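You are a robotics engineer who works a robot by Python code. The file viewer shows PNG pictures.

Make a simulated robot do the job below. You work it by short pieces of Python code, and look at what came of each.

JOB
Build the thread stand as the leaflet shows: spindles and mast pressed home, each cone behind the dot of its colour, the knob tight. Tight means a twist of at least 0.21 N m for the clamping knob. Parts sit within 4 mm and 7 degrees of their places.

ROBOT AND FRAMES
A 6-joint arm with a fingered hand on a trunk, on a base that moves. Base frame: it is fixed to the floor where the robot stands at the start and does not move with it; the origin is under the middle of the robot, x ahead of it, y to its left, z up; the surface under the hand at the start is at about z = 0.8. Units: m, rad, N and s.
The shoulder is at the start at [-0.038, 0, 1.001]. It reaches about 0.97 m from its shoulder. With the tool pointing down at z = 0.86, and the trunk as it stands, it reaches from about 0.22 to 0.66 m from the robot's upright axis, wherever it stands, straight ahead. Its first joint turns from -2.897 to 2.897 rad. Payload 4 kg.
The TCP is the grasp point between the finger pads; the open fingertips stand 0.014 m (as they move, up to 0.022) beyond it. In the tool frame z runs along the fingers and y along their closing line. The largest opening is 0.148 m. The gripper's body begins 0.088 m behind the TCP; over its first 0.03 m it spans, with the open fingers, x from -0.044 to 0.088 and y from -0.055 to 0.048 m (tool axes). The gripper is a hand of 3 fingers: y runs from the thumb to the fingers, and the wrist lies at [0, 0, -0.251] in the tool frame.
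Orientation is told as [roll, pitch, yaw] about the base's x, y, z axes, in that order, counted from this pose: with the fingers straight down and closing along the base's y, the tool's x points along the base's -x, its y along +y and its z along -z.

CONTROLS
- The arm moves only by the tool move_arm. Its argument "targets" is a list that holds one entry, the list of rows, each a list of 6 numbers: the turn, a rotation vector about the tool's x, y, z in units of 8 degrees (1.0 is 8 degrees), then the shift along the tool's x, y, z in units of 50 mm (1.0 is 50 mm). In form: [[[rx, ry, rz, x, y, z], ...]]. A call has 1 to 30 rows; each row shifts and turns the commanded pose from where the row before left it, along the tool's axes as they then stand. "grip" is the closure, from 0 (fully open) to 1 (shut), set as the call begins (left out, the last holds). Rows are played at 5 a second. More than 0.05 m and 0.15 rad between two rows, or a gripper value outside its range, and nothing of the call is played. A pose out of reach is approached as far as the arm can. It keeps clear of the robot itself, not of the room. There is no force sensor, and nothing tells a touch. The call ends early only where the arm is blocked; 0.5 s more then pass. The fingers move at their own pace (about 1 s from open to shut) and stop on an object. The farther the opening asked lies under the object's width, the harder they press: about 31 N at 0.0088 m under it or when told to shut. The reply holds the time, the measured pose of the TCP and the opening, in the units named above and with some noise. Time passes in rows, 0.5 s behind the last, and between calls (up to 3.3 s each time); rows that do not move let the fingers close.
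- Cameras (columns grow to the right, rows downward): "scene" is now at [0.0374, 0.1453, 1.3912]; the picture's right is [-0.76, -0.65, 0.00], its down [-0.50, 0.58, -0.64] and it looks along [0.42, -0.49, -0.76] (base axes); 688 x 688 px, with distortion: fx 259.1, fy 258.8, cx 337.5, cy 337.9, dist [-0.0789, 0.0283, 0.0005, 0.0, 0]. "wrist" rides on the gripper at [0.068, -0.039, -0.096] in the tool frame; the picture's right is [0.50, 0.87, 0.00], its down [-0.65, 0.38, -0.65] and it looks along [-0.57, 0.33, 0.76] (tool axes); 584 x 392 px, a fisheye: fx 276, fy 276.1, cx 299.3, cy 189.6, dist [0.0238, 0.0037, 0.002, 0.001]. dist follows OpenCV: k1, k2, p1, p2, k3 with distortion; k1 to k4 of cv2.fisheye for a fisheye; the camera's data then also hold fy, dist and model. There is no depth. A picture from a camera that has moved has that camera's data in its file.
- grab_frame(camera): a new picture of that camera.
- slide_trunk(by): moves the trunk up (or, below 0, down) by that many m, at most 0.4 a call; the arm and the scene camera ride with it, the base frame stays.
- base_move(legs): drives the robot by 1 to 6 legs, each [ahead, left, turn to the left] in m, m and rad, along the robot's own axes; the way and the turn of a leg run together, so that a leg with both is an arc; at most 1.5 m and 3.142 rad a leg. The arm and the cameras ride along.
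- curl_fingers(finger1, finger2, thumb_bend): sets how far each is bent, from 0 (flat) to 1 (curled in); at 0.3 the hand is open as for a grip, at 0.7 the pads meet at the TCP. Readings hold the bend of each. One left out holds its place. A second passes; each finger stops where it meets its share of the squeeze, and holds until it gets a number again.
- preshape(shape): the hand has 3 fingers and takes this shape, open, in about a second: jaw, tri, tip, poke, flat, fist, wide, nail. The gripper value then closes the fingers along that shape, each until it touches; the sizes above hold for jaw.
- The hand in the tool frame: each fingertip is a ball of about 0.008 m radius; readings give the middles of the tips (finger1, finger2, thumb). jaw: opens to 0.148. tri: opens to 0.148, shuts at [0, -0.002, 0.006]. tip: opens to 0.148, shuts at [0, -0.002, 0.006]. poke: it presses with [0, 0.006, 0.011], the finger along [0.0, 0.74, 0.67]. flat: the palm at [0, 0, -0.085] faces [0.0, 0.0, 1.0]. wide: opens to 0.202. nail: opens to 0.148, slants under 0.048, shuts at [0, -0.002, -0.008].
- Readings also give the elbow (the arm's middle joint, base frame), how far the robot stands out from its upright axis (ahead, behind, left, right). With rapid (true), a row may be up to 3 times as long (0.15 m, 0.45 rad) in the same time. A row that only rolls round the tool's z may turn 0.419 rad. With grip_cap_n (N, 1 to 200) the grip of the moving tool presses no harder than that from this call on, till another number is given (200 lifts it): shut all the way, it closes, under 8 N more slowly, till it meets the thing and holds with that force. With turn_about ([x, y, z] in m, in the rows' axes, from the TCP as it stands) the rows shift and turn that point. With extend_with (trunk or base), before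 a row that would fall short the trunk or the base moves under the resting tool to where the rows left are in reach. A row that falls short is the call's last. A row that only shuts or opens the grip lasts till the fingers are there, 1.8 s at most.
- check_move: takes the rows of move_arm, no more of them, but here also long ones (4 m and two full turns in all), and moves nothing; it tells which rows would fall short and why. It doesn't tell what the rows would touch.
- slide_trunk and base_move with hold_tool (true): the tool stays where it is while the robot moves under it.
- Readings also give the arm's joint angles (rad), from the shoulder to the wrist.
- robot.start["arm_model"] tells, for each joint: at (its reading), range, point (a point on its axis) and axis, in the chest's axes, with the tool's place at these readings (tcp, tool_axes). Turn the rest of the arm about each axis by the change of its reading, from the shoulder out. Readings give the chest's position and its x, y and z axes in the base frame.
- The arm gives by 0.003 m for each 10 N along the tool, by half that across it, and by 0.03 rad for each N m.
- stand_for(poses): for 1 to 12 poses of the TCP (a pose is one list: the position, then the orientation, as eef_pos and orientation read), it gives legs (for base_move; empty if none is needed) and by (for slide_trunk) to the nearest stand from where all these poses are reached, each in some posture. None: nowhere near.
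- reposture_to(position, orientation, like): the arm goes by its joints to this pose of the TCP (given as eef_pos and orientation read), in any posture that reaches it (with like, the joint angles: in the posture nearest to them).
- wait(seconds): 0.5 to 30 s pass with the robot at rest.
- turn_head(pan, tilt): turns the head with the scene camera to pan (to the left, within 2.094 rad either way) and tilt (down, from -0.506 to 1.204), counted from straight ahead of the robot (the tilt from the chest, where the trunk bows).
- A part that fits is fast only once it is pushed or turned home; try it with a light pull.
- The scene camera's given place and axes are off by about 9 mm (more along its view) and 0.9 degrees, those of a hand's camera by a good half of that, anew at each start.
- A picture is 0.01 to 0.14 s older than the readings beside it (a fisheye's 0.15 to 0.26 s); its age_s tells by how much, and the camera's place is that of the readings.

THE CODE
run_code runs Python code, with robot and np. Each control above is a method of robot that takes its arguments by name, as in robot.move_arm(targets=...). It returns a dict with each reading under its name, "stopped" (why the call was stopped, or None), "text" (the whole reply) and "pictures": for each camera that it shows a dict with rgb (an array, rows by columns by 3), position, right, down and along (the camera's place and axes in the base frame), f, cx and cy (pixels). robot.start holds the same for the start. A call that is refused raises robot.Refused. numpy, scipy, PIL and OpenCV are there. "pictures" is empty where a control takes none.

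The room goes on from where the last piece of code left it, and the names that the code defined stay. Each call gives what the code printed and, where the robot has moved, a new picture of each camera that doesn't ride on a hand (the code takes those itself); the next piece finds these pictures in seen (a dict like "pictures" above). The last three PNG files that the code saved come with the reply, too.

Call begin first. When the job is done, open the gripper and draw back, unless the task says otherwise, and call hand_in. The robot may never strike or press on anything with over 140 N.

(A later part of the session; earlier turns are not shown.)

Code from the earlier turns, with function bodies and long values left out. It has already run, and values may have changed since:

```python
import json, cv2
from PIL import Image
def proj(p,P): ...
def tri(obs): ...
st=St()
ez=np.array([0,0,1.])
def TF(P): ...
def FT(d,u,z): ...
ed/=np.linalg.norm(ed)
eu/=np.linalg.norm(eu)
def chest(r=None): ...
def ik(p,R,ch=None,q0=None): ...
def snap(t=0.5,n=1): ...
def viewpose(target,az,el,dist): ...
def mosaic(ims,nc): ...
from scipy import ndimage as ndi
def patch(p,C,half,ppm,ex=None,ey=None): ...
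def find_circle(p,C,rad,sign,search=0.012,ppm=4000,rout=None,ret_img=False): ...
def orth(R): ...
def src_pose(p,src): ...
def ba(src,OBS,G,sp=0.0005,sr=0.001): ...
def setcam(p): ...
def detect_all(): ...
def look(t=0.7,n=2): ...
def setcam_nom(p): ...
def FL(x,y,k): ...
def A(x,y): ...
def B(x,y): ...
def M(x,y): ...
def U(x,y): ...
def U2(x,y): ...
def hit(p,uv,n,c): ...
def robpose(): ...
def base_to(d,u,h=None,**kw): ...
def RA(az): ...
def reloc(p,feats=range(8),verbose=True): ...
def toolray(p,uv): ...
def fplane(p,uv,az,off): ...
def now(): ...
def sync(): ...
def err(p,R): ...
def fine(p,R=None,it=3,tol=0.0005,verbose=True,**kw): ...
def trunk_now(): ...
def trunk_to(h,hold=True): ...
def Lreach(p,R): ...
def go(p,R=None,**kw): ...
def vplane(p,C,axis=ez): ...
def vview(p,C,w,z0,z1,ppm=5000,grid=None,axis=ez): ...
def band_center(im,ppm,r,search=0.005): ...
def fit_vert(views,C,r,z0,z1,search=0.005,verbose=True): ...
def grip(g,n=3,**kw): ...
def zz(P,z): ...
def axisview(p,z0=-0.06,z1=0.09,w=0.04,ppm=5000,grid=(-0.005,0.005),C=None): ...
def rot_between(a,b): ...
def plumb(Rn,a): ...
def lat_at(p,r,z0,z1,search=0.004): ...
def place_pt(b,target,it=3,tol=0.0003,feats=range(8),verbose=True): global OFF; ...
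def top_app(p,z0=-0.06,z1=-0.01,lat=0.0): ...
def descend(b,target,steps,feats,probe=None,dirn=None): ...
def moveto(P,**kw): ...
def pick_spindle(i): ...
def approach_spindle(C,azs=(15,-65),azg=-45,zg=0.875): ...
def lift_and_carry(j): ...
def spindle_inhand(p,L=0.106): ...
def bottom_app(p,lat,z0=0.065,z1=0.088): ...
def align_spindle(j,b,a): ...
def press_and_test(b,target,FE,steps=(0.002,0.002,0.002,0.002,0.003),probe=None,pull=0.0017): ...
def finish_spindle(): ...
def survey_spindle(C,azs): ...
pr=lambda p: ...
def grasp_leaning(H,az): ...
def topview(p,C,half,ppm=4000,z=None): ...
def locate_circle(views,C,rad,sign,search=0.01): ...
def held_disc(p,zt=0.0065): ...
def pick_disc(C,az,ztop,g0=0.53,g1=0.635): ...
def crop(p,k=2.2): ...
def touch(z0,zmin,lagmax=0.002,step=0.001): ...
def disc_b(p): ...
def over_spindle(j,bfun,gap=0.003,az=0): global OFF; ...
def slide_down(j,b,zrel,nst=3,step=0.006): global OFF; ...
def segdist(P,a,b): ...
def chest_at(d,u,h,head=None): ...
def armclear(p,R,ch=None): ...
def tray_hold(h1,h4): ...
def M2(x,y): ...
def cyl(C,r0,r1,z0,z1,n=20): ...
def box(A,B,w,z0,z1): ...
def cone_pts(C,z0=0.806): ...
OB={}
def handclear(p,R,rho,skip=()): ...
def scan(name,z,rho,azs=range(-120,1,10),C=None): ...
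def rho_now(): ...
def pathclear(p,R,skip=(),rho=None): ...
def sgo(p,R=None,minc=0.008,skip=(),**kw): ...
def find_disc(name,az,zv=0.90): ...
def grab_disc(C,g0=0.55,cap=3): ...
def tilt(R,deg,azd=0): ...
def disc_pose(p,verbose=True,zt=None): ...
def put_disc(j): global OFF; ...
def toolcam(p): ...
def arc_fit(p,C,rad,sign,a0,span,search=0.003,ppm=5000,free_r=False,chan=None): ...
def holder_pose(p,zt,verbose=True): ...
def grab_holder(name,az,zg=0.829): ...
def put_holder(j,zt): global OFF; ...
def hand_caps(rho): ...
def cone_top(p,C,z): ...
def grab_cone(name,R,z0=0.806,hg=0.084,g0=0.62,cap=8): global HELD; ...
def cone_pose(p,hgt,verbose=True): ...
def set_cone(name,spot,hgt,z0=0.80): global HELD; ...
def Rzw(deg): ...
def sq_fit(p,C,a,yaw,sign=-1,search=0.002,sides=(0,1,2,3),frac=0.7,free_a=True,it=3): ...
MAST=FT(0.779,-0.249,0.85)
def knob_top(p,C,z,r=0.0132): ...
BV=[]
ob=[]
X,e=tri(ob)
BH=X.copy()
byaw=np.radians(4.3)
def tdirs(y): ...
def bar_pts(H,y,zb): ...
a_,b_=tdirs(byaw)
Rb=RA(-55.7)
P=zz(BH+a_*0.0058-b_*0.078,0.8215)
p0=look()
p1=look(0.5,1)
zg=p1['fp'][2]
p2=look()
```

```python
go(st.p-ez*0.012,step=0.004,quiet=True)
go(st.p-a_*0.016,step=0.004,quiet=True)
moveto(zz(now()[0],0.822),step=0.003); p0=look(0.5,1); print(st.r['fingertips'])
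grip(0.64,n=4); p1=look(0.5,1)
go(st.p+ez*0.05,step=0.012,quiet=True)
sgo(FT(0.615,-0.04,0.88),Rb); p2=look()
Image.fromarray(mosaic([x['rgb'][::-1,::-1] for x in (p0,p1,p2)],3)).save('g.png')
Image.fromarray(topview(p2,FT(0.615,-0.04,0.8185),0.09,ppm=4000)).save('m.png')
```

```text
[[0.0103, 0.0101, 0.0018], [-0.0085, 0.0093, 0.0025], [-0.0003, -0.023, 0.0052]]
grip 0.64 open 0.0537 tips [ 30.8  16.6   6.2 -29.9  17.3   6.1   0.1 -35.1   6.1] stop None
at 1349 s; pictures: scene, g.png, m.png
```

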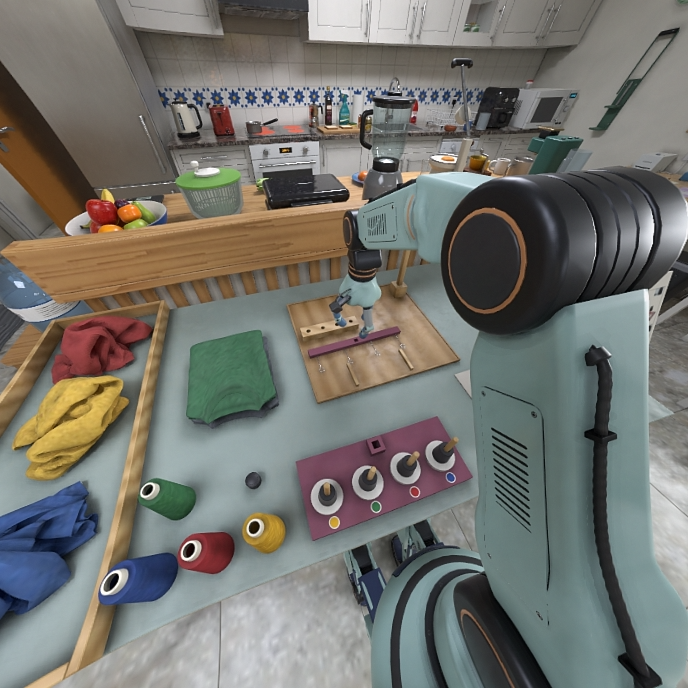

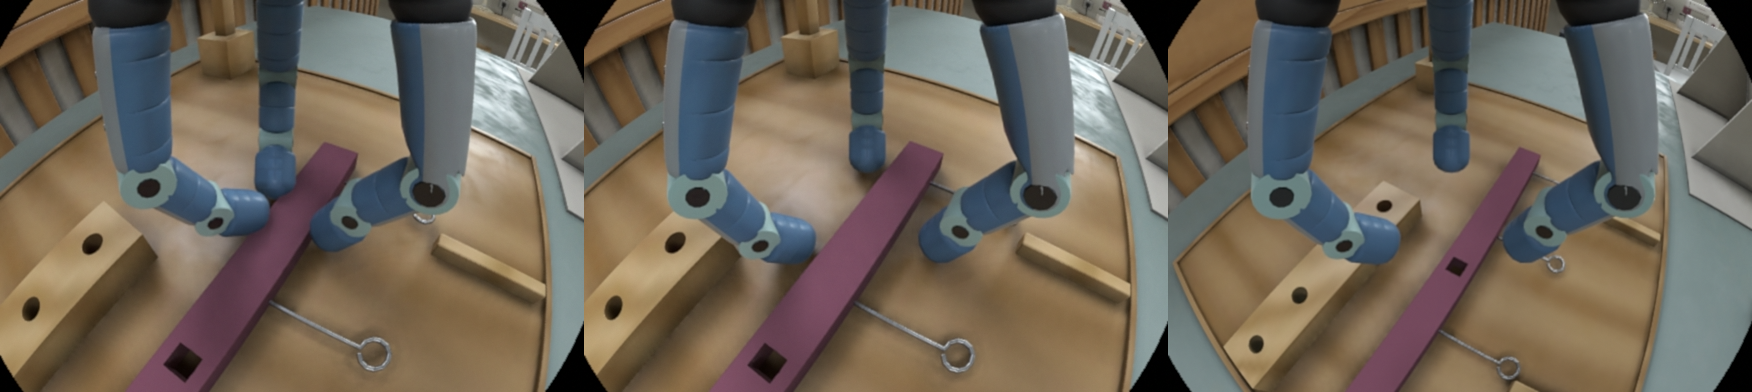

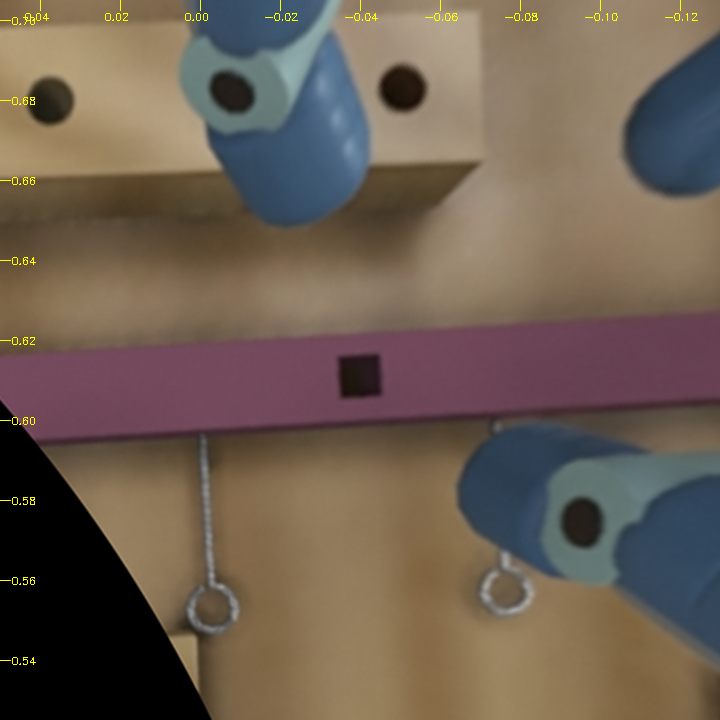

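```python
def bar_edges(p,H,y,z,ts=(-0.10,-0.09,-0.08,-0.07,-0.06,-0.05,0.02,0.03,0.04,0.05),w=0.01075):
    """far top edge of the bar (away from the camera): lateral offset and yaw"""
    a,b=tdirs(y); sg=np.sign((zz(H,z)-p['position'])@a); rs=np.linspace(-0.003,0.003,61); img=p['rgb'].astype(np.float32); out=[]
    for t in ts:
        P=zz(H,z)+b*(t+np.linspace(-0.003,0.003,7))[:,None,None]+a*(sg*w+rs)[None,:,None]
        uv=proj(p,P.reshape(-1,3)).astype(np.float32).reshape(7,61,2)
        if uv[...,1].min()<3 or uv[...,1].max()>388: continue
        pr=cv2.remap(img,uv[...,0],uv[...,1],cv2.INTER_CUBIC).mean(0); pr=ndi.gaussian_filter1d(pr,1.5,axis=0)
        gr=np.linalg.norm(np.gradient(pr,axis=0),axis=1); gw=np.clip(gr-0.6*gr.max(),0,None); out.append((t,(gw*rs).sum()/gw.sum()))
    o=np.array(out); ww=np.ones(len(o)); A=np.c_[np.ones(len(o)),o[:,0]]
    for _ in range(6):
        s=np.linalg.lstsq(A*ww[:,None],o[:,1]*ww,rcond=None)[0]; res=o[:,1]-A@s; ww=1/np.sqrt(1+(res/0.00015)**2)
    return s[0],y-s[1],float(np.median(np.abs(res)))
BH,a,yw,e=sq_fit(p2,FT(0.611,-0.04,0.8185),0.0052,0.06,search=0.002); print(TF(BH),a*2,np.degrees(yw),e)
o,byaw,e=bar_edges(p2,BH,0.06,0.8185); print(o,np.degrees(byaw),e)
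OB['bar']=bar_pts(BH,byaw,0.806); a_,b_=tdirs(byaw)
Rb=RA(-60+np.degrees(byaw)); P=zz(BH+a_*0.0056,0.8205)
print(handclear(P,Rb,0.031,('bar',)),handclear(P,Rb,0.031,[k for k in OB if k!='bar']))
grip(0.67,n=2)
sgo(zz(P,0.85),Rb); moveto(zz(P,0.835),step=0.012); fine(zz(P,0.835),it=1); moveto(P,step=0.005); fine(P,it=1); p0=look(); print(TF(p0['fp']-P))
grip(0.79,n=4,grip_cap_n=200); grip(0.825,n=4); p1=look(0.5,1); zg=p1['fp'][2]
go(st.p+ez*0.015,step=0.004,quiet=True); p2=look(); print(st.r['opening'],st.r['fingertips'],zg)
Image.fromarray(mosaic([x['rgb'][::-1,::-1] for x in (p0,p1,p2)],3)).save('g.png')
```

```text
[ 0.6111 -0.0399  0.8185] 0.010394993557551425 3.4576187686020643 5.3304133530164014e-05
0.00012014036387354208 3.4958940989109313 1.9942866669873095e-05
(0.0096, 'rack') (0.0014, 'bar')
grip 0.67 open 0.0473 tips [ 28.4  16.    6.8 -28.5  16.5   5.8  -0.2 -31.9   6.3] stop None
fine it 0 err [-0.21  0.64 -1.19] [-0.0025  0.002   0.0005]
fine it 0 err [-0.33  0.62  0.5 ] [-0.0025  0.0019 -0.0017]
[-0.0003  0.0006  0.0005]
grip 0.79 open 0.0298 tips [ 13.8  12.1   2.9 -14.   10.9   2.7   0.2 -22.2   5.8] stop None
grip 0.825 open 0.0293 tips [ 13.7   9.1   3.7 -13.4  10.4   3.2  -0.1 -22.9   6.1] stop None
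0.0297 [[0.0125, 0.0087, 0.0026], [-0.0125, 0.0092, 0.0035], [-0.0001, -0.0229, 0.0061]] 0.820939185018616
at 1360 s; pictures: scene, g.png
```

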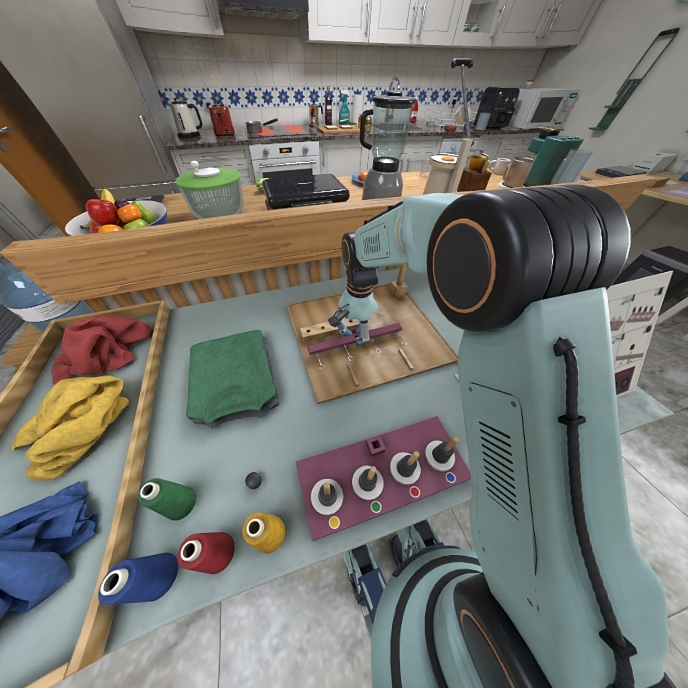

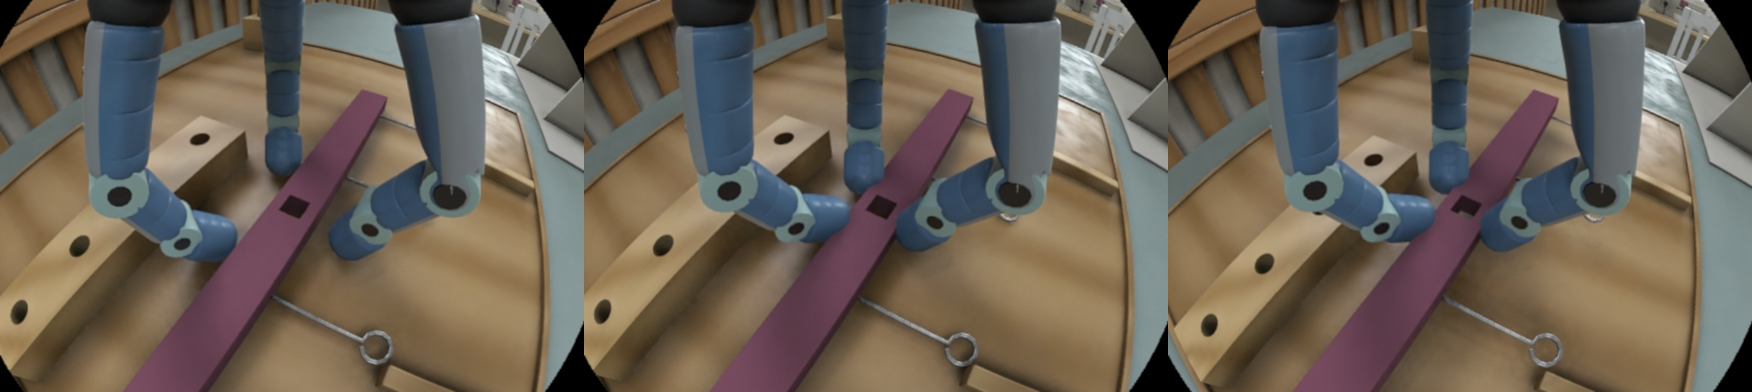

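```python
def bar_in_tool(p,zt):
    q=toolcam(p)
    # toolcam frame: Fm maps tool<->a z-up frame; use world instead
    H=p['fp']+p['fR']@np.array([0,-0.006,zt]); y=np.arctan2(*(TF(p['fR'][:,1])[[1,0]]))
    C,a,yw,e=sq_fit(p,H,0.0052,y,search=0.002)
    return p['fR'].T@(C-p['fp']),2*a,np.degrees(yw-y),e
for i in range(4):
    p=look(2.5,1); t,a,dy,e=bar_in_tool(p,0.0025); print(st.r['t'],np.round(t*1000,2),round(a*1000,2),round(dy,2),round(e*1000,2),st.r['opening'],np.round(np.array(st.r['fingertips']).ravel()*1000,1),st.r['bend'])
Image.fromarray(np.hstack([crop(p2,2),crop(p,2)])).save('g.png')
```

```text
1362.1 [-0.91 -7.51  2.5 ] 10.58 -1.01 0.08 0.0297 [ 12.5   8.7   2.6 -12.5   9.2   3.5  -0.1 -22.9   6.1] [0.67, 0.67, 0.61]
1364.6 [-0.9  -7.52  2.5 ] 10.61 -0.92 0.07 0.0297 [ 12.5   8.7   2.6 -12.5   9.2   3.5  -0.1 -22.9   6.1] [0.67, 0.67, 0.61]
1367.1 [-0.89 -7.51  2.5 ] 10.6 -1.04 0.06 0.0297 [ 12.5   8.7   2.6 -12.5   9.2   3.5  -0.1 -22.9   6.1] [0.67, 0.67, 0.61]
1369.6 [-0.89 -7.52  2.5 ] 10.6 -0.9 0.07 0.0297 [ 12.5   8.7   2.6 -12.5   9.2   3.5  -0.1 -22.9   6.1] [0.67, 0.67, 0.61]
at 1370 s; pictures: scene, g.png
```

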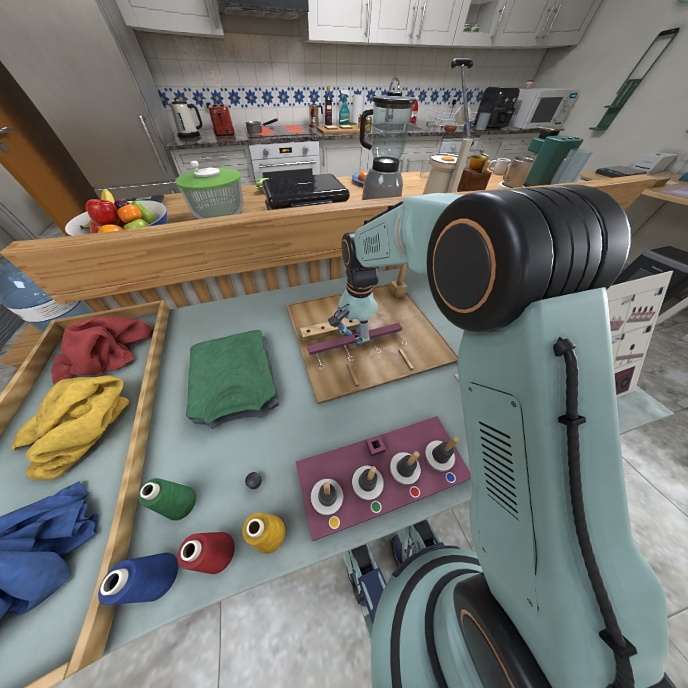

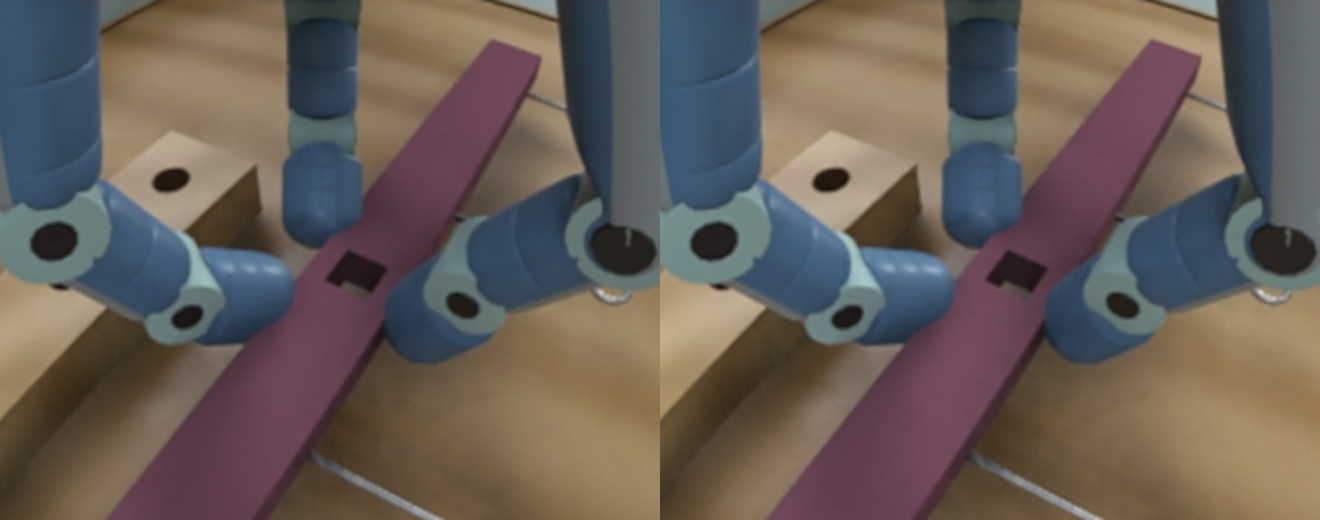

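```python
OB.pop('bar',None)
HELD=[(np.array([-0.135,-0.0075,0.0085]),np.array([0.135,-0.0075,0.0085]),0.012)]+[(np.array([t,-0.02,0.0085]),np.array([t,-0.066,0.0085]),0.007) for t in (-0.117,-0.039,0.039,0.117)]
go(zz(st.p,0.89),step=0.015,quiet=True)
sgo(FT(0.50,0.12,0.95),RA(-60),step=0.025)
base_to(0.06,0.13)
sgo(FT(0.445,0.32,0.95),RA(-60),step=0.02)
p=look(); print(bar_in_tool(p,0.0025))
Image.fromarray(p['rgb'][::-1,::-1]).save('w.png')
Image.fromarray(topview(p,FT(0.43,0.30,0.80),0.16,ppm=2500)).save('m.png')
print(handclear(FT(0.432,0.32,0.815),RA(-60),0.03))
```

```text
base (array([0.0602, 0.1353]), -0.401) stop None t 1375.0 tcp [0.4707 0.2799 0.9525]
(array([-0.0008, -0.0074,  0.0025]), np.float64(0.010593862636038814), np.float64(-0.926840133662591), 4.667675659410029e-05)
(0.0136, 'knob')
at 1377 s; pictures: scene, w.png, m.png
```

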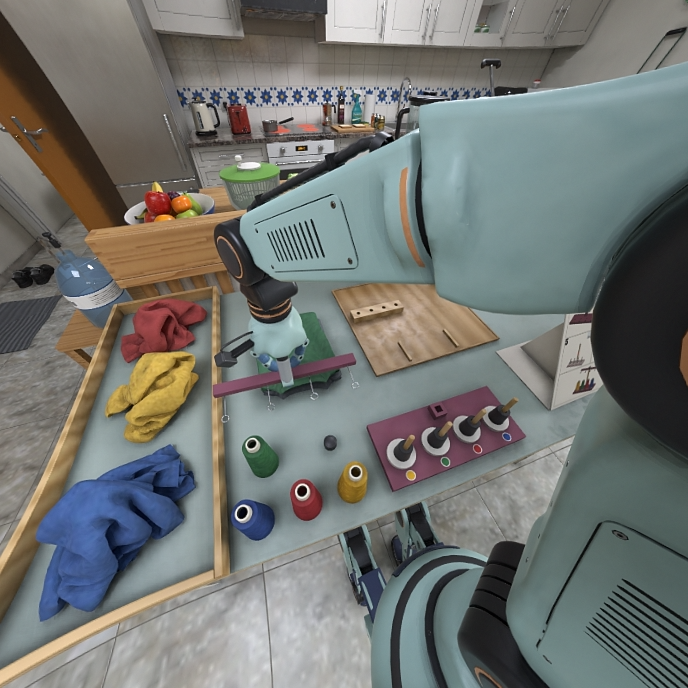

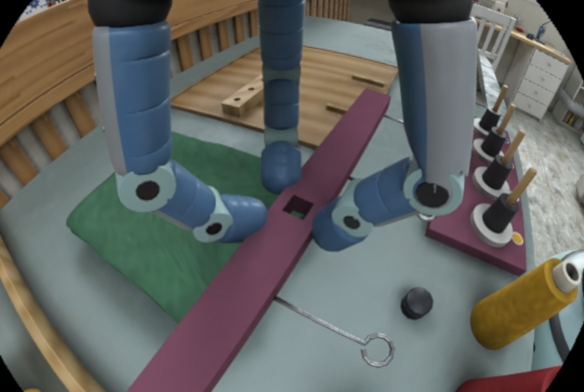

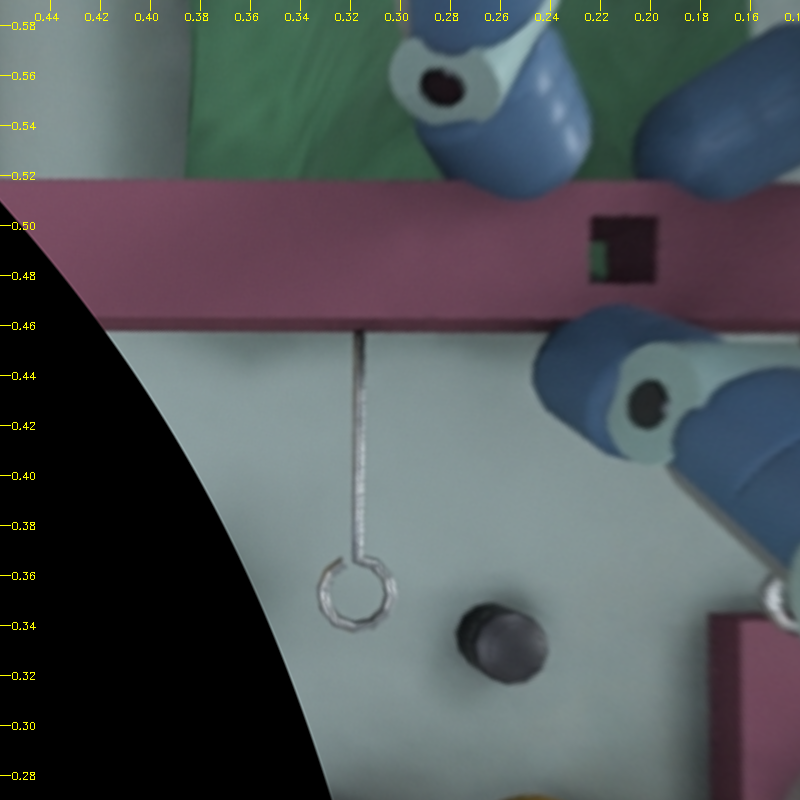

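```python
P=FT(0.430,0.322,0.8145)
sgo(zz(P,0.95),RA(-60)); sgo(zz(P,0.835),step=0.02,minc=0.004); p0=look(0.5,1)
moveto(zz(P,0.8150),step=0.004); p1=look(0.5,1); print('lag',TF(p1['fp']-st.p),TF(p1['fp']))
grip(0.68,n=3); p2=look(0.5,1); HELD=[]
go(st.p+ez*0.06,step=0.012,quiet=True); p3=look()
BH,a,yw,e=sq_fit(p3,zz(P-ed*0.0075,0.8125),0.0052,0.0,search=0.003); print(TF(BH),a*2,np.degrees(yw),e)
o,byaw,e=bar_edges(p3,BH,0.0,0.8125); print(o,np.degrees(byaw),e)
OB['bar']=bar_pts(BH,byaw,0.80)
Image.fromarray(mosaic([x['rgb'][::-1,::-1] for x in (p0,p1,p2,p3)],2)).save('g.png')
sgo(zz(st.p,0.99),minc=0.004)
```

```text
lag [-0.0001  0.     -0.0019] [0.43   0.321  0.8147]
grip 0.68 open 0.0476 tips [ 27.4  14.7   4.3 -27.2  14.9   5.3  -0.2 -32.5   6.2] stop None
[0.4223 0.3204 0.8125] 0.010467984956584268 -0.5007568134249029 3.420160506827372e-05
7.916584876177131e-05 -0.39245199583891566 1.8079298598492585e-05
at 1386 s; pictures: scene, g.png
```

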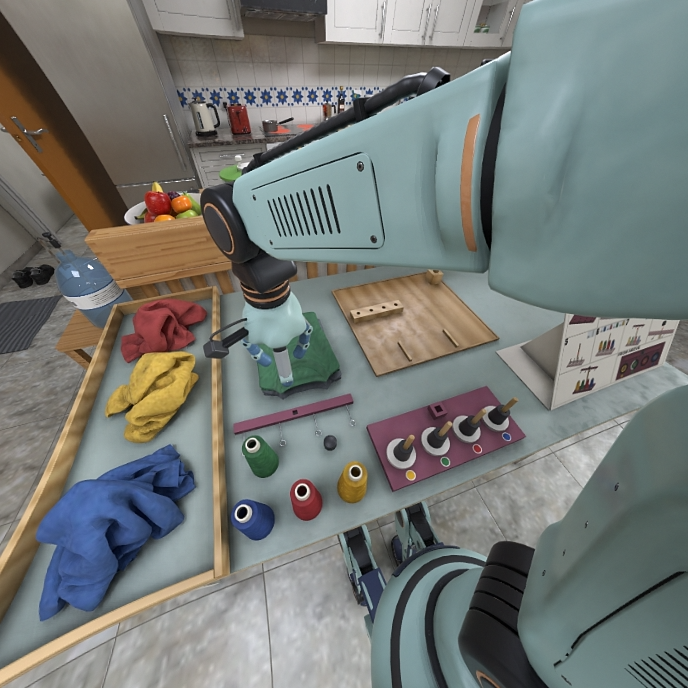

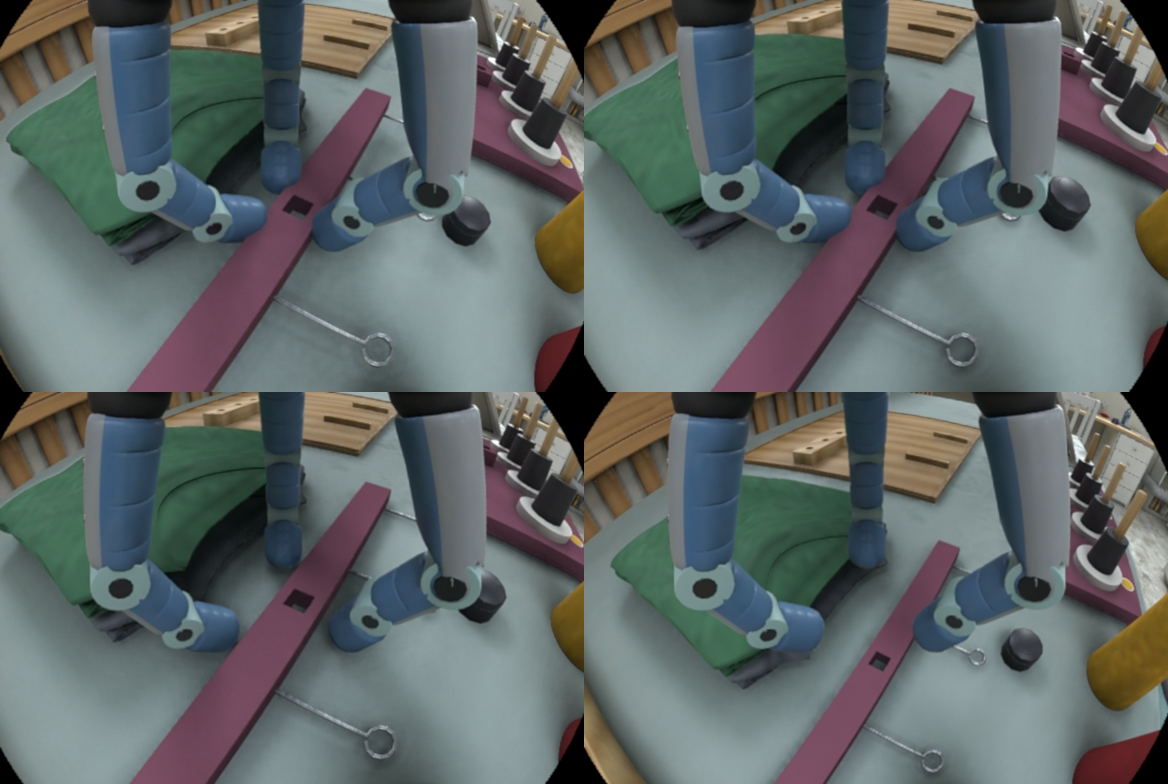

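```python
for (dr,h) in [(0.10,0.0),(0.07,0.08),(0.05,0.16)]:
    for md,mu,tl in [(0.779,-0.249,0),(0.72,-0.20,0),(0.70,-0.20,0),(0.72,-0.20,4),(0.74,-0.21,5)]:
        print(dr,h,md,tl,[armclear(FT(md,mu,z),tilt(RA(-60),tl,-5),chest_at(dr,-0.16,h))[0] for z in (1.0,1.05,1.09)])
sgo(FT(0.42,0.1,1.0),RA(0))
base_to(0.10,-0.03)
grip(0.3,n=2)
sgo(FT(0.47,-0.07,1.03),RA(0)); p=look()
Image.fromarray(topview(p,FT(0.58,-0.07,0.803),0.3,ppm=1600)).save('m.png')
print(st.r['stands out'],st.r['trunk travel left (down, up)'])
```

```text
0.1 0.0 0.779 0 ['L 0.724 e 0.0263 clear -0.006', 'L 0.724 e 0.0380 clear 0.013', 'L 0.724 e 0.0487 clear 0.028']
0.1 0.0 0.72 0 ['L 0.706 e 0.0000 clear 0.075', 'L 0.724 e 0.0006 clear 0.030', 'L 0.724 e 0.0122 clear 0.046']
0.1 0.0 0.7 0 ['L 0.687 e 0.0000 clear 0.107', 'L 0.707 e 0.0000 clear 0.097', 'L 0.724 e 0.0005 clear 0.047']
0.1 0.0 0.72 4 ['L 0.689 e 0.0000 clear 0.104', 'L 0.709 e 0.0000 clear 0.092', 'L 0.724 e 0.0017 clear 0.047']
0.1 0.0 0.74 5 ['L 0.704 e 0.0000 clear 0.076', 'L 0.723 e 0.0000 clear 0.038', 'L 0.724 e 0.0110 clear 0.043']
0.07 0.08 0.779 0 ['L 0.724 e 0.0280 clear 0.025', 'L 0.724 e 0.0363 clear 0.047', 'L 0.724 e 0.0444 clear 0.065']
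0.07 0.08 0.72 0 ['L 0.707 e 0.0000 clear 0.108', 'L 0.721 e 0.0000 clear 0.089', 'L 0.724 e 0.0068 clear 0.079']
0.07 0.08 0.7 0 ['L 0.688 e 0.0000 clear 0.143', 'L 0.702 e 0.0000 clear 0.143', 'L 0.716 e 0.0000 clear 0.130']
0.07 0.08 0.72 4 ['L 0.690 e 0.0000 clear 0.139', 'L 0.704 e 0.0000 clear 0.138', 'L 0.718 e 0.0000 clear 0.122']
0.07 0.08 0.74 5 ['L 0.706 e 0.0000 clear 0.109', 'L 0.720 e 0.0000 clear 0.094', 'L 0.724 e 0.0057 clear 0.077']
0.05 0.16 0.779 0 ['L 0.724 e 0.0160 clear 0.064', 'L 0.724 e 0.0208 clear 0.088', 'L 0.724 e 0.0262 clear 0.107']
0.05 0.16 0.72 0 ['L 0.687 e 0.0000 clear 0.181', 'L 0.695 e 0.0000 clear 0.193', 'L 0.704 e 0.0000 clear 0.196']
0.05 0.16 0.7 0 ['L 0.667 e 0.0000 clear 0.207', 'L 0.676 e 0.0000 clear 0.222', 'L 0.685 e 0.0000 clear 0.228']
0.05 0.16 0.72 4 ['L 0.670 e 0.0000 clear 0.204', 'L 0.678 e 0.0000 clear 0.219', 'L 0.687 e 0.0000 clear 0.225']
0.05 0.16 0.74 5 ['L 0.686 e 0.0000 clear 0.181', 'L 0.694 e 0.0000 clear 0.194', 'L 0.703 e 0.0000 clear 0.197']
base (array([ 0.0976, -0.0308]), -0.391) stop None t 1391.1 tcp [ 0.4562 -0.0624  0.9987]
grip 0.3 open 0.1016 tips [ 51.4  30.    6.2 -51.1  30.    6.2   0.  -60.1   6. ] stop None
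[0.452, 0.317, 0.353, 0.26] [-0.119, 0.198]
at 1394 s; pictures: scene, m.png
```

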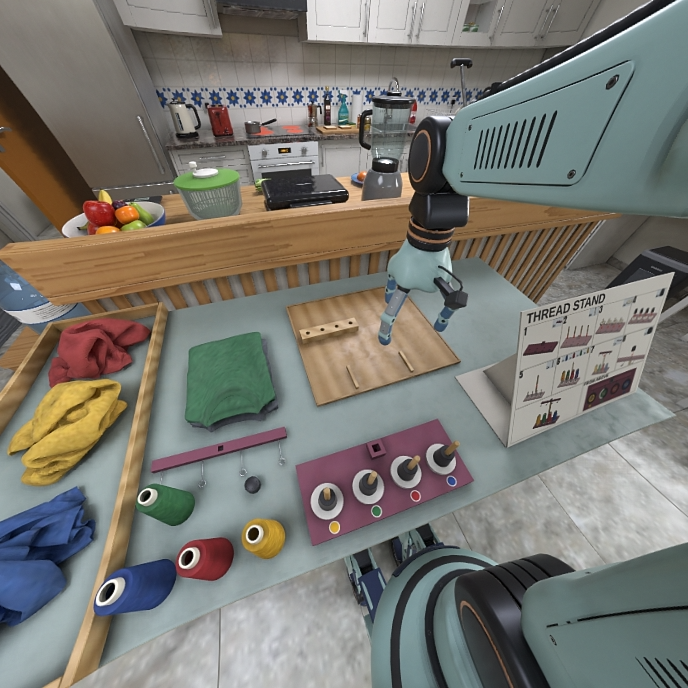

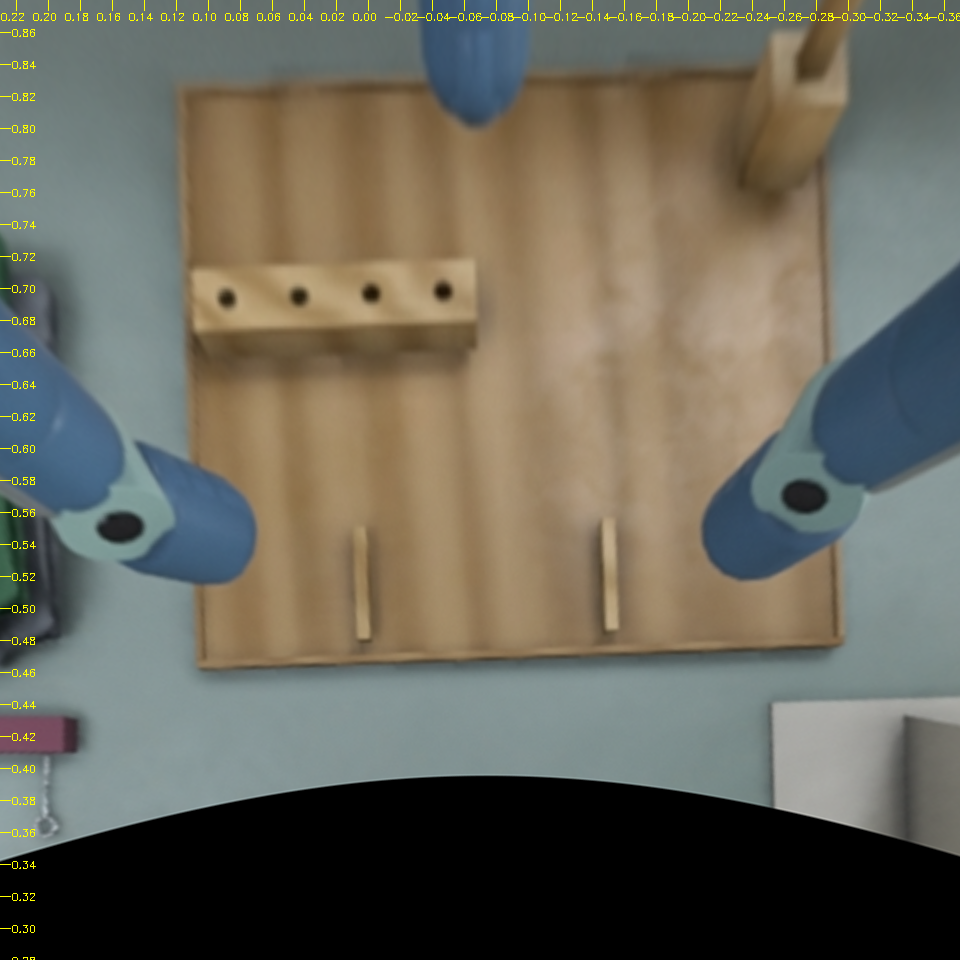

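```python
def rack_find(h4,yaw):
    """hover over h4 and measure two rack holes"""
    a,b=tdirs(yaw); R=RA(-90+np.degrees(yaw))
    sgo(zz(h4+b*0.05,0.89),RA(-30),minc=0.004); p=look()
    os_=[find_circle(p,zz(h4+b*0.0421*k,0.826),0.0055,-1,search=0.012) for k in range(4)]
    good=[(k,o['P']) for k,o in enumerate(os_) if o['rms']<0.0003 and abs(o['r']-0.0056)<0.0008]
    ks=np.array([k for k,_ in good]); Ps=np.array([P for _,P in good]); s=np.polyfit(ks,Ps,1)
    v=TF(s[0]); y=np.arctan2(-v[0],v[1]); print('rack h4',TF(s[1]),'h1',TF(s[1]+3*s[0]),'yaw',round(np.degrees(y),2),'n',len(good),'pitch',round(np.linalg.norm(v),4))
    return s[1],y,p
def drag(h4,yaw,dd,du,dyaw=0.0):
    R=RA(-90+np.degrees(yaw)); grip(0.655,n=2)
    go(zz(h4,0.86),R,quiet=True); moveto(zz(h4,0.84),step=0.012); moveto(zz(h4,0.825),step=0.006); fine(zz(h4,0.825),it=1,verbose=False); p0=look(0.5,1)
    grip(1.0,n=5,grip_cap_n=10); p1=look(0.5,1)
    go(st.p+ed*dd+eu*du,Rzw(np.degrees(dyaw))@st.R,step=0.005,rstep=0.02,quiet=True); p2=look(0.5,1); print('lag',TF(p2['fp']-st.p),st.r['fingertips'])
    grip(0.655,n=3); go(st.p+ez*0.045,step=0.015,quiet=True)
    Image.fromarray(mosaic([crop(x,1.5) for x in (p0,p1,p2)],3)).save('g.png')
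    return h4+ed*dd+eu*du,yaw+dyaw
TRAYOB={k:OB[k].copy() for k in ('rack','rim','block','mast','strip')}
grip(0.45,n=2)
h4,ry,p=rack_find(FT(0.6775,-0.0476,0.826),np.radians(2.3)); TRAYREF=(h4.copy(),ry,MAST.copy())
def tray_update(h4,ry):
    global MAST
    Rz=Rzw(np.degrees(ry-TRAYREF[1])); f=lambda P:(P-zz(TRAYREF[0],0))@Rz.T+zz(h4,0)
    for k in TRAYOB:
        if k in OB: OB[k]=f(TRAYOB[k])
    MAST=f(TRAYREF[2]); print('mast',TF(MAST),'corners',[TF(f(FT(d,u,0.8)))[:2] for d,u in [(0.463,0.106),(0.477,-0.296),(0.826,0.118)]])
h4,ry=drag(h4,ry,-0.01,0.052)
tray_update(h4,ry); grip(0.45,n=2)
h4,ry,p=rack_find(h4,ry); tray_update(h4,ry)
```

```text
grip 0.45 open 0.0805 tips [ 41.1  23.7   5.8 -41.9  24.2   6.1   0.4 -49.2   6.3] stop None
rack h4 [ 0.6779 -0.0479  0.826 ] h1 [0.6736 0.0774 0.826 ] yaw 1.97 n 4 pitch 0.0418
grip 0.655 open 0.0508 tips [ 28.5  15.9   5.5 -28.   15.5   6.6   0.2 -33.7   5.7] stop None
grip 1.0 open 0.0378 tips [ 23.2  13.4   4.5 -21.8  11.7   4.3  -0.1 -26.9   5.6] stop None
lag [ 0.0004 -0.0007  0.0002] [[0.0235, 0.0136, 0.0054], [-0.0209, 0.013, 0.0045], [-0.0004, -0.0263, 0.0059]]
grip 0.655 open 0.0516 tips [ 29.1  16.9   6.2 -29.2  17.1   5.2   0.  -34.1   6.1] stop None
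mast [ 0.769 -0.197  0.85 ] corners [array([0.453, 0.158]), array([ 0.467, -0.244]), array([0.816, 0.17 ])]
grip 0.45 open 0.0809 tips [ 41.7  23.6   5.7 -41.2  23.5   5.6  -0.9 -48.6   5.7] stop None
rack h4 [0.6689 0.0036 0.826 ] h1 [0.6618 0.1294 0.826 ] yaw 3.24 n 4 pitch 0.042
mast [ 0.7745 -0.1952  0.85  ] corners [array([0.4507, 0.1527]), array([ 0.4736, -0.2489]), array([0.8133, 0.1727])]
at 1415 s; pictures: scene, g.png
```

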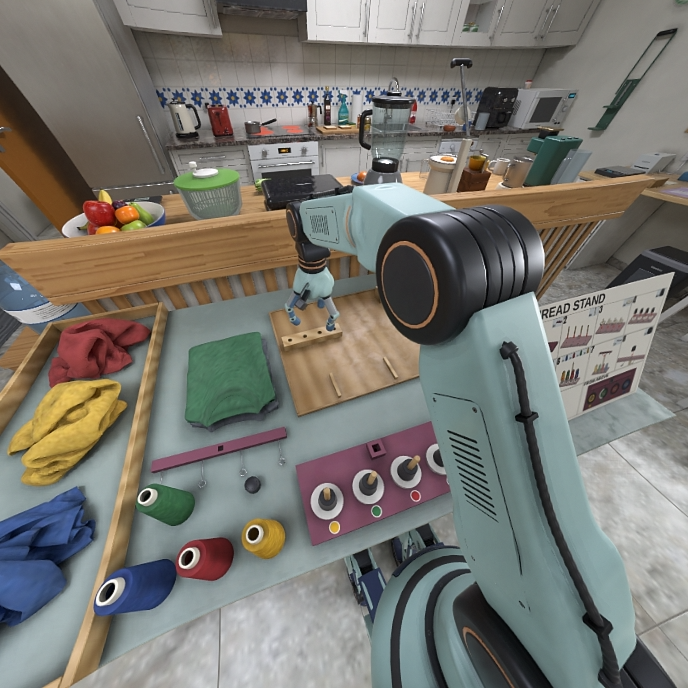

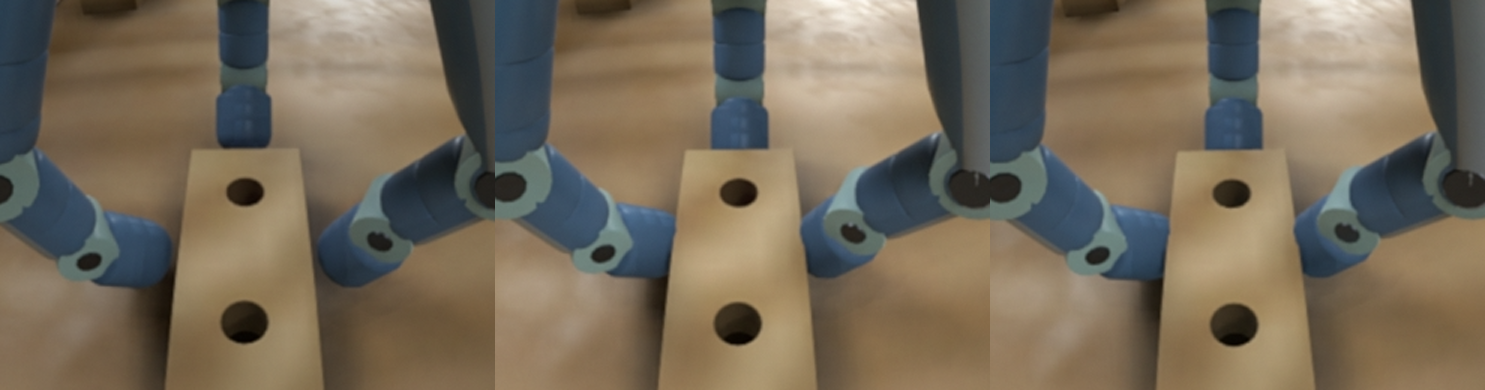

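```python
h4,ry=drag(h4,ry,-0.048,0.004,np.radians(-3.0))
tray_update(h4,ry); grip(0.45,n=2)
h4,ry,p=rack_find(h4,ry); tray_update(h4,ry)
print(armclear(zz(MAST,1.05),RA(-60),chest_at(0.05,-0.16,0.16)))
```

```text
grip 0.655 open 0.0497 tips [ 28.5  16.9   5.8 -28.4  16.5   6.9   0.  -33.7   5.5] stop None
grip 1.0 open 0.0372 tips [ 21.7  13.2   6.2 -21.3  11.4   5.1   0.1 -28.1   6. ] stop None
lag [ 0.0013 -0.0008 -0.0003] [[0.0239, 0.0135, 0.0064], [-0.0178, 0.0117, 0.0049], [-0.0003, -0.0268, 0.0062]]
grip 0.655 open 0.0515 tips [ 30.2  16.7   6.1 -29.1  17.5   5.3   0.3 -32.8   5.5] stop None
mast [ 0.7159 -0.1965  0.85  ] corners [array([0.4108, 0.1679]), array([ 0.4126, -0.2343]), array([0.774, 0.169])]
grip 0.45 open 0.0807 tips [ 42.2  24.2   5.6 -42.2  24.    6.1  -0.2 -47.9   5.6] stop None
rack h4 [0.6227 0.0106 0.826 ] h1 [0.6119 0.1357 0.826 ] yaw 4.92 n 4 pitch 0.0418
mast [ 0.734  -0.1851  0.85  ] corners [array([0.4002, 0.1532]), array([ 0.4348, -0.2476]), array([0.7621, 0.1838])]
('L 0.708 e 0.0000 clear 0.169', array([ 0.03,  0.99,  0.  ,  0.63,  0.  ,  1.44, -0.03]))
at 1432 s; pictures: scene, g.png
```

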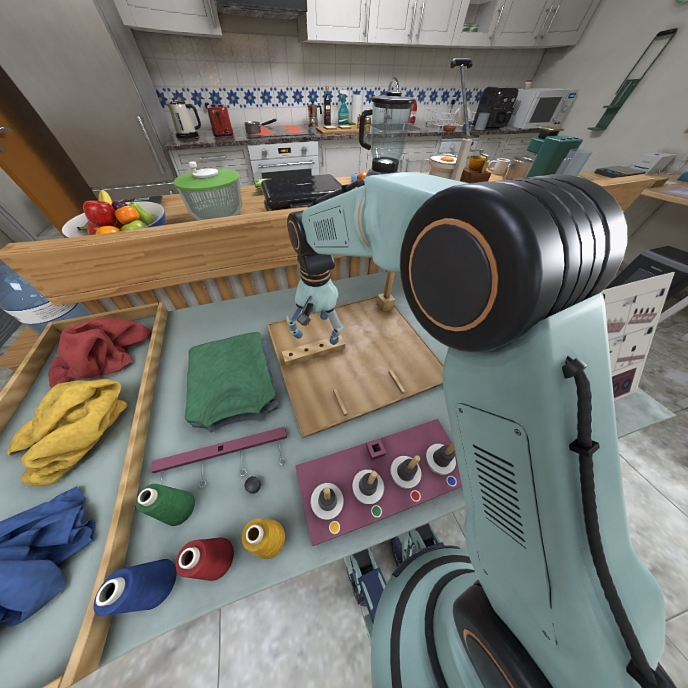

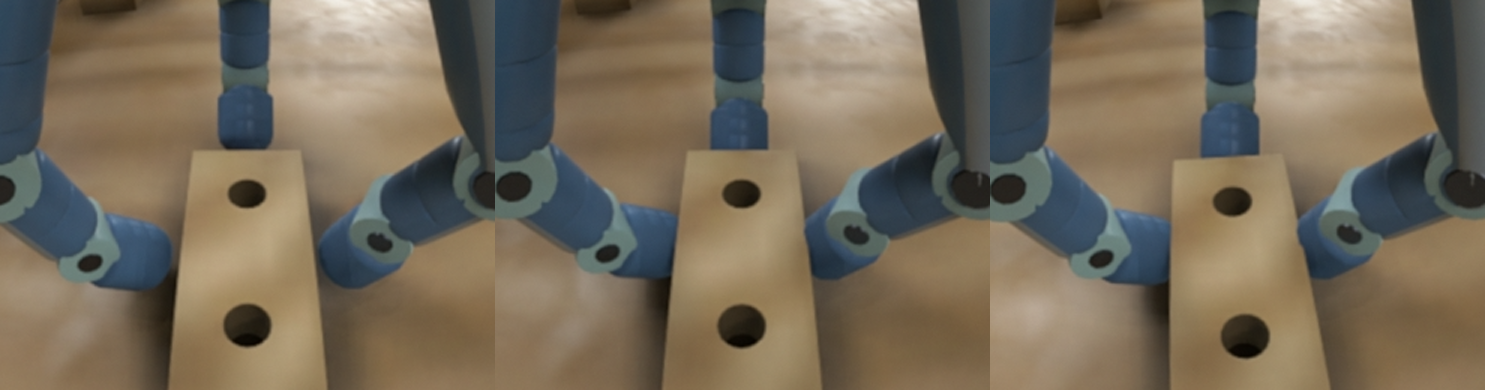

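```python
sgo(zz(st.p,0.97))
sgo(FT(0.50,0.0,1.02),RA(-55))
base_to(0.03,-0.03)
trunk_to(0.16)
sgo(FT(0.56,-0.03,1.03),RA(-55))
base_to(0.046,-0.15)
print(st.r['joint angles'],trunk_now(),st.r['chest position'],TF(st.p))
p=look(); Image.fromarray(p['rgb'][::-1,::-1]).save('w.png')
```

```text
base (array([ 0.0313, -0.028 ]), -0.405) stop None t 1435.9 tcp [0.4339 0.0002 1.0191]
trunk 0.16 None
base (array([ 0.0466, -0.1533]), -0.393) stop None t 1442.5 tcp [ 0.5725 -0.1473  1.0312]
[-0.002, 0.492, 0.0, 1.634, 0.003, 0.932, -0.089] 0.16 [-0.0524, -0.1415, 1.165] [ 0.5725 -0.1473  1.0312]
at 1443 s; pictures: scene, w.png
```

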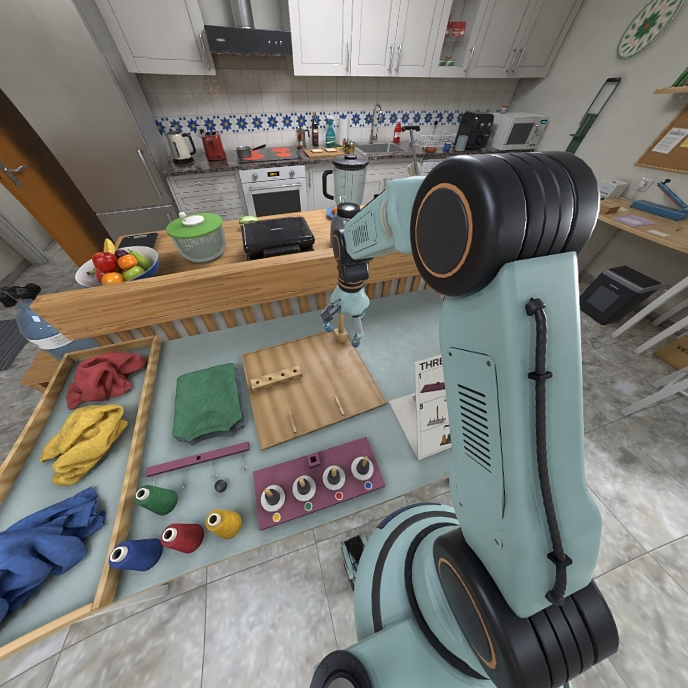

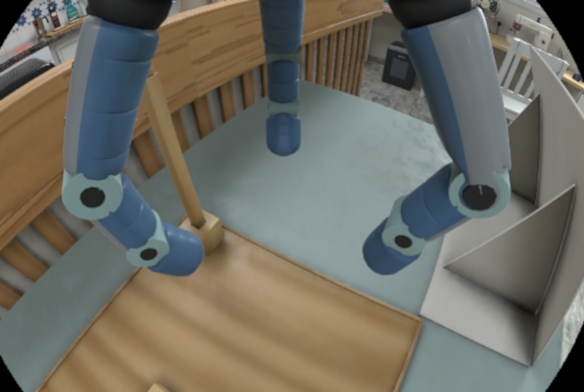

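```python
MV=[]
for (d,u,z,az) in [(0.66,-0.20,1.02,35),(0.655,-0.185,1.02,-25),(0.67,-0.14,1.02,-70),(0.69,-0.185,1.01,-55)]:
    sgo(FT(d,u,z),RA(az),minc=0.008); MV.append(look())
Image.fromarray(mosaic([p['rgb'][::-1,::-1] for p in MV],2)).save('w.png')
Image.fromarray(np.hstack([vview(p,zz(MAST,1.0),0.06,0.96,1.085,ppm=6000,grid=(0,)) for p in MV])).save('m.png')
```

```text
Traceback (most recent call last):
  File "code147", line 3, in <module>
    sgo(FT(d,u,z),RA(az),minc=0.008); MV.append(look())
    ~~~^^^^^^^^^^^^^^^^^^^^^^^^^^^^^
  File "code84", line 12, in sgo
    if c[0]<minc: raise RuntimeError('clearance %s'%(c,))
                  ^^^^^^^^^^^^^^^^^^^^^^^^^^^^^^^^^^^^^^^
RuntimeError: clearance (-0.0065, 'mast')
at 1447 s; pictures: scene
```

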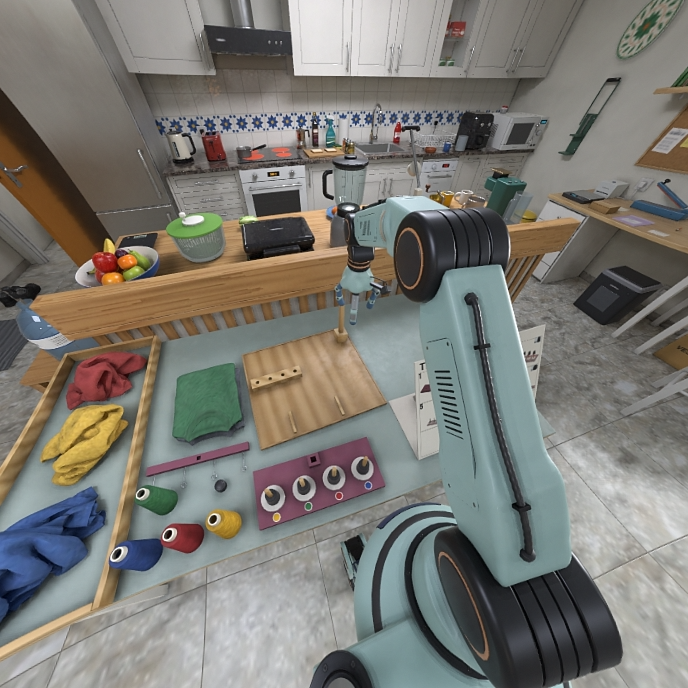

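```python
sgo(FT(0.62,-0.19,1.02),minc=0.004)
for (d,u,z,az) in [(0.62,-0.185,1.02,-30),(0.655,-0.185,1.02,-30),(0.66,-0.14,1.02,-75),(0.69,-0.185,1.01,-55)]:
    sgo(FT(d,u,z),RA(az),minc=0.008); MV.append(look())
MV.pop(1)
Image.fromarray(mosaic([p['rgb'][::-1,::-1] for p in MV],2)).save('w.png')
Image.fromarray(np.hstack([vview(p,zz(MAST,1.0),0.06,0.96,1.085,ppm=6000,grid=(0,)) for p in MV])).save('m.png')
```

```text
at 1456 s; pictures: scene, w.png, m.png
```

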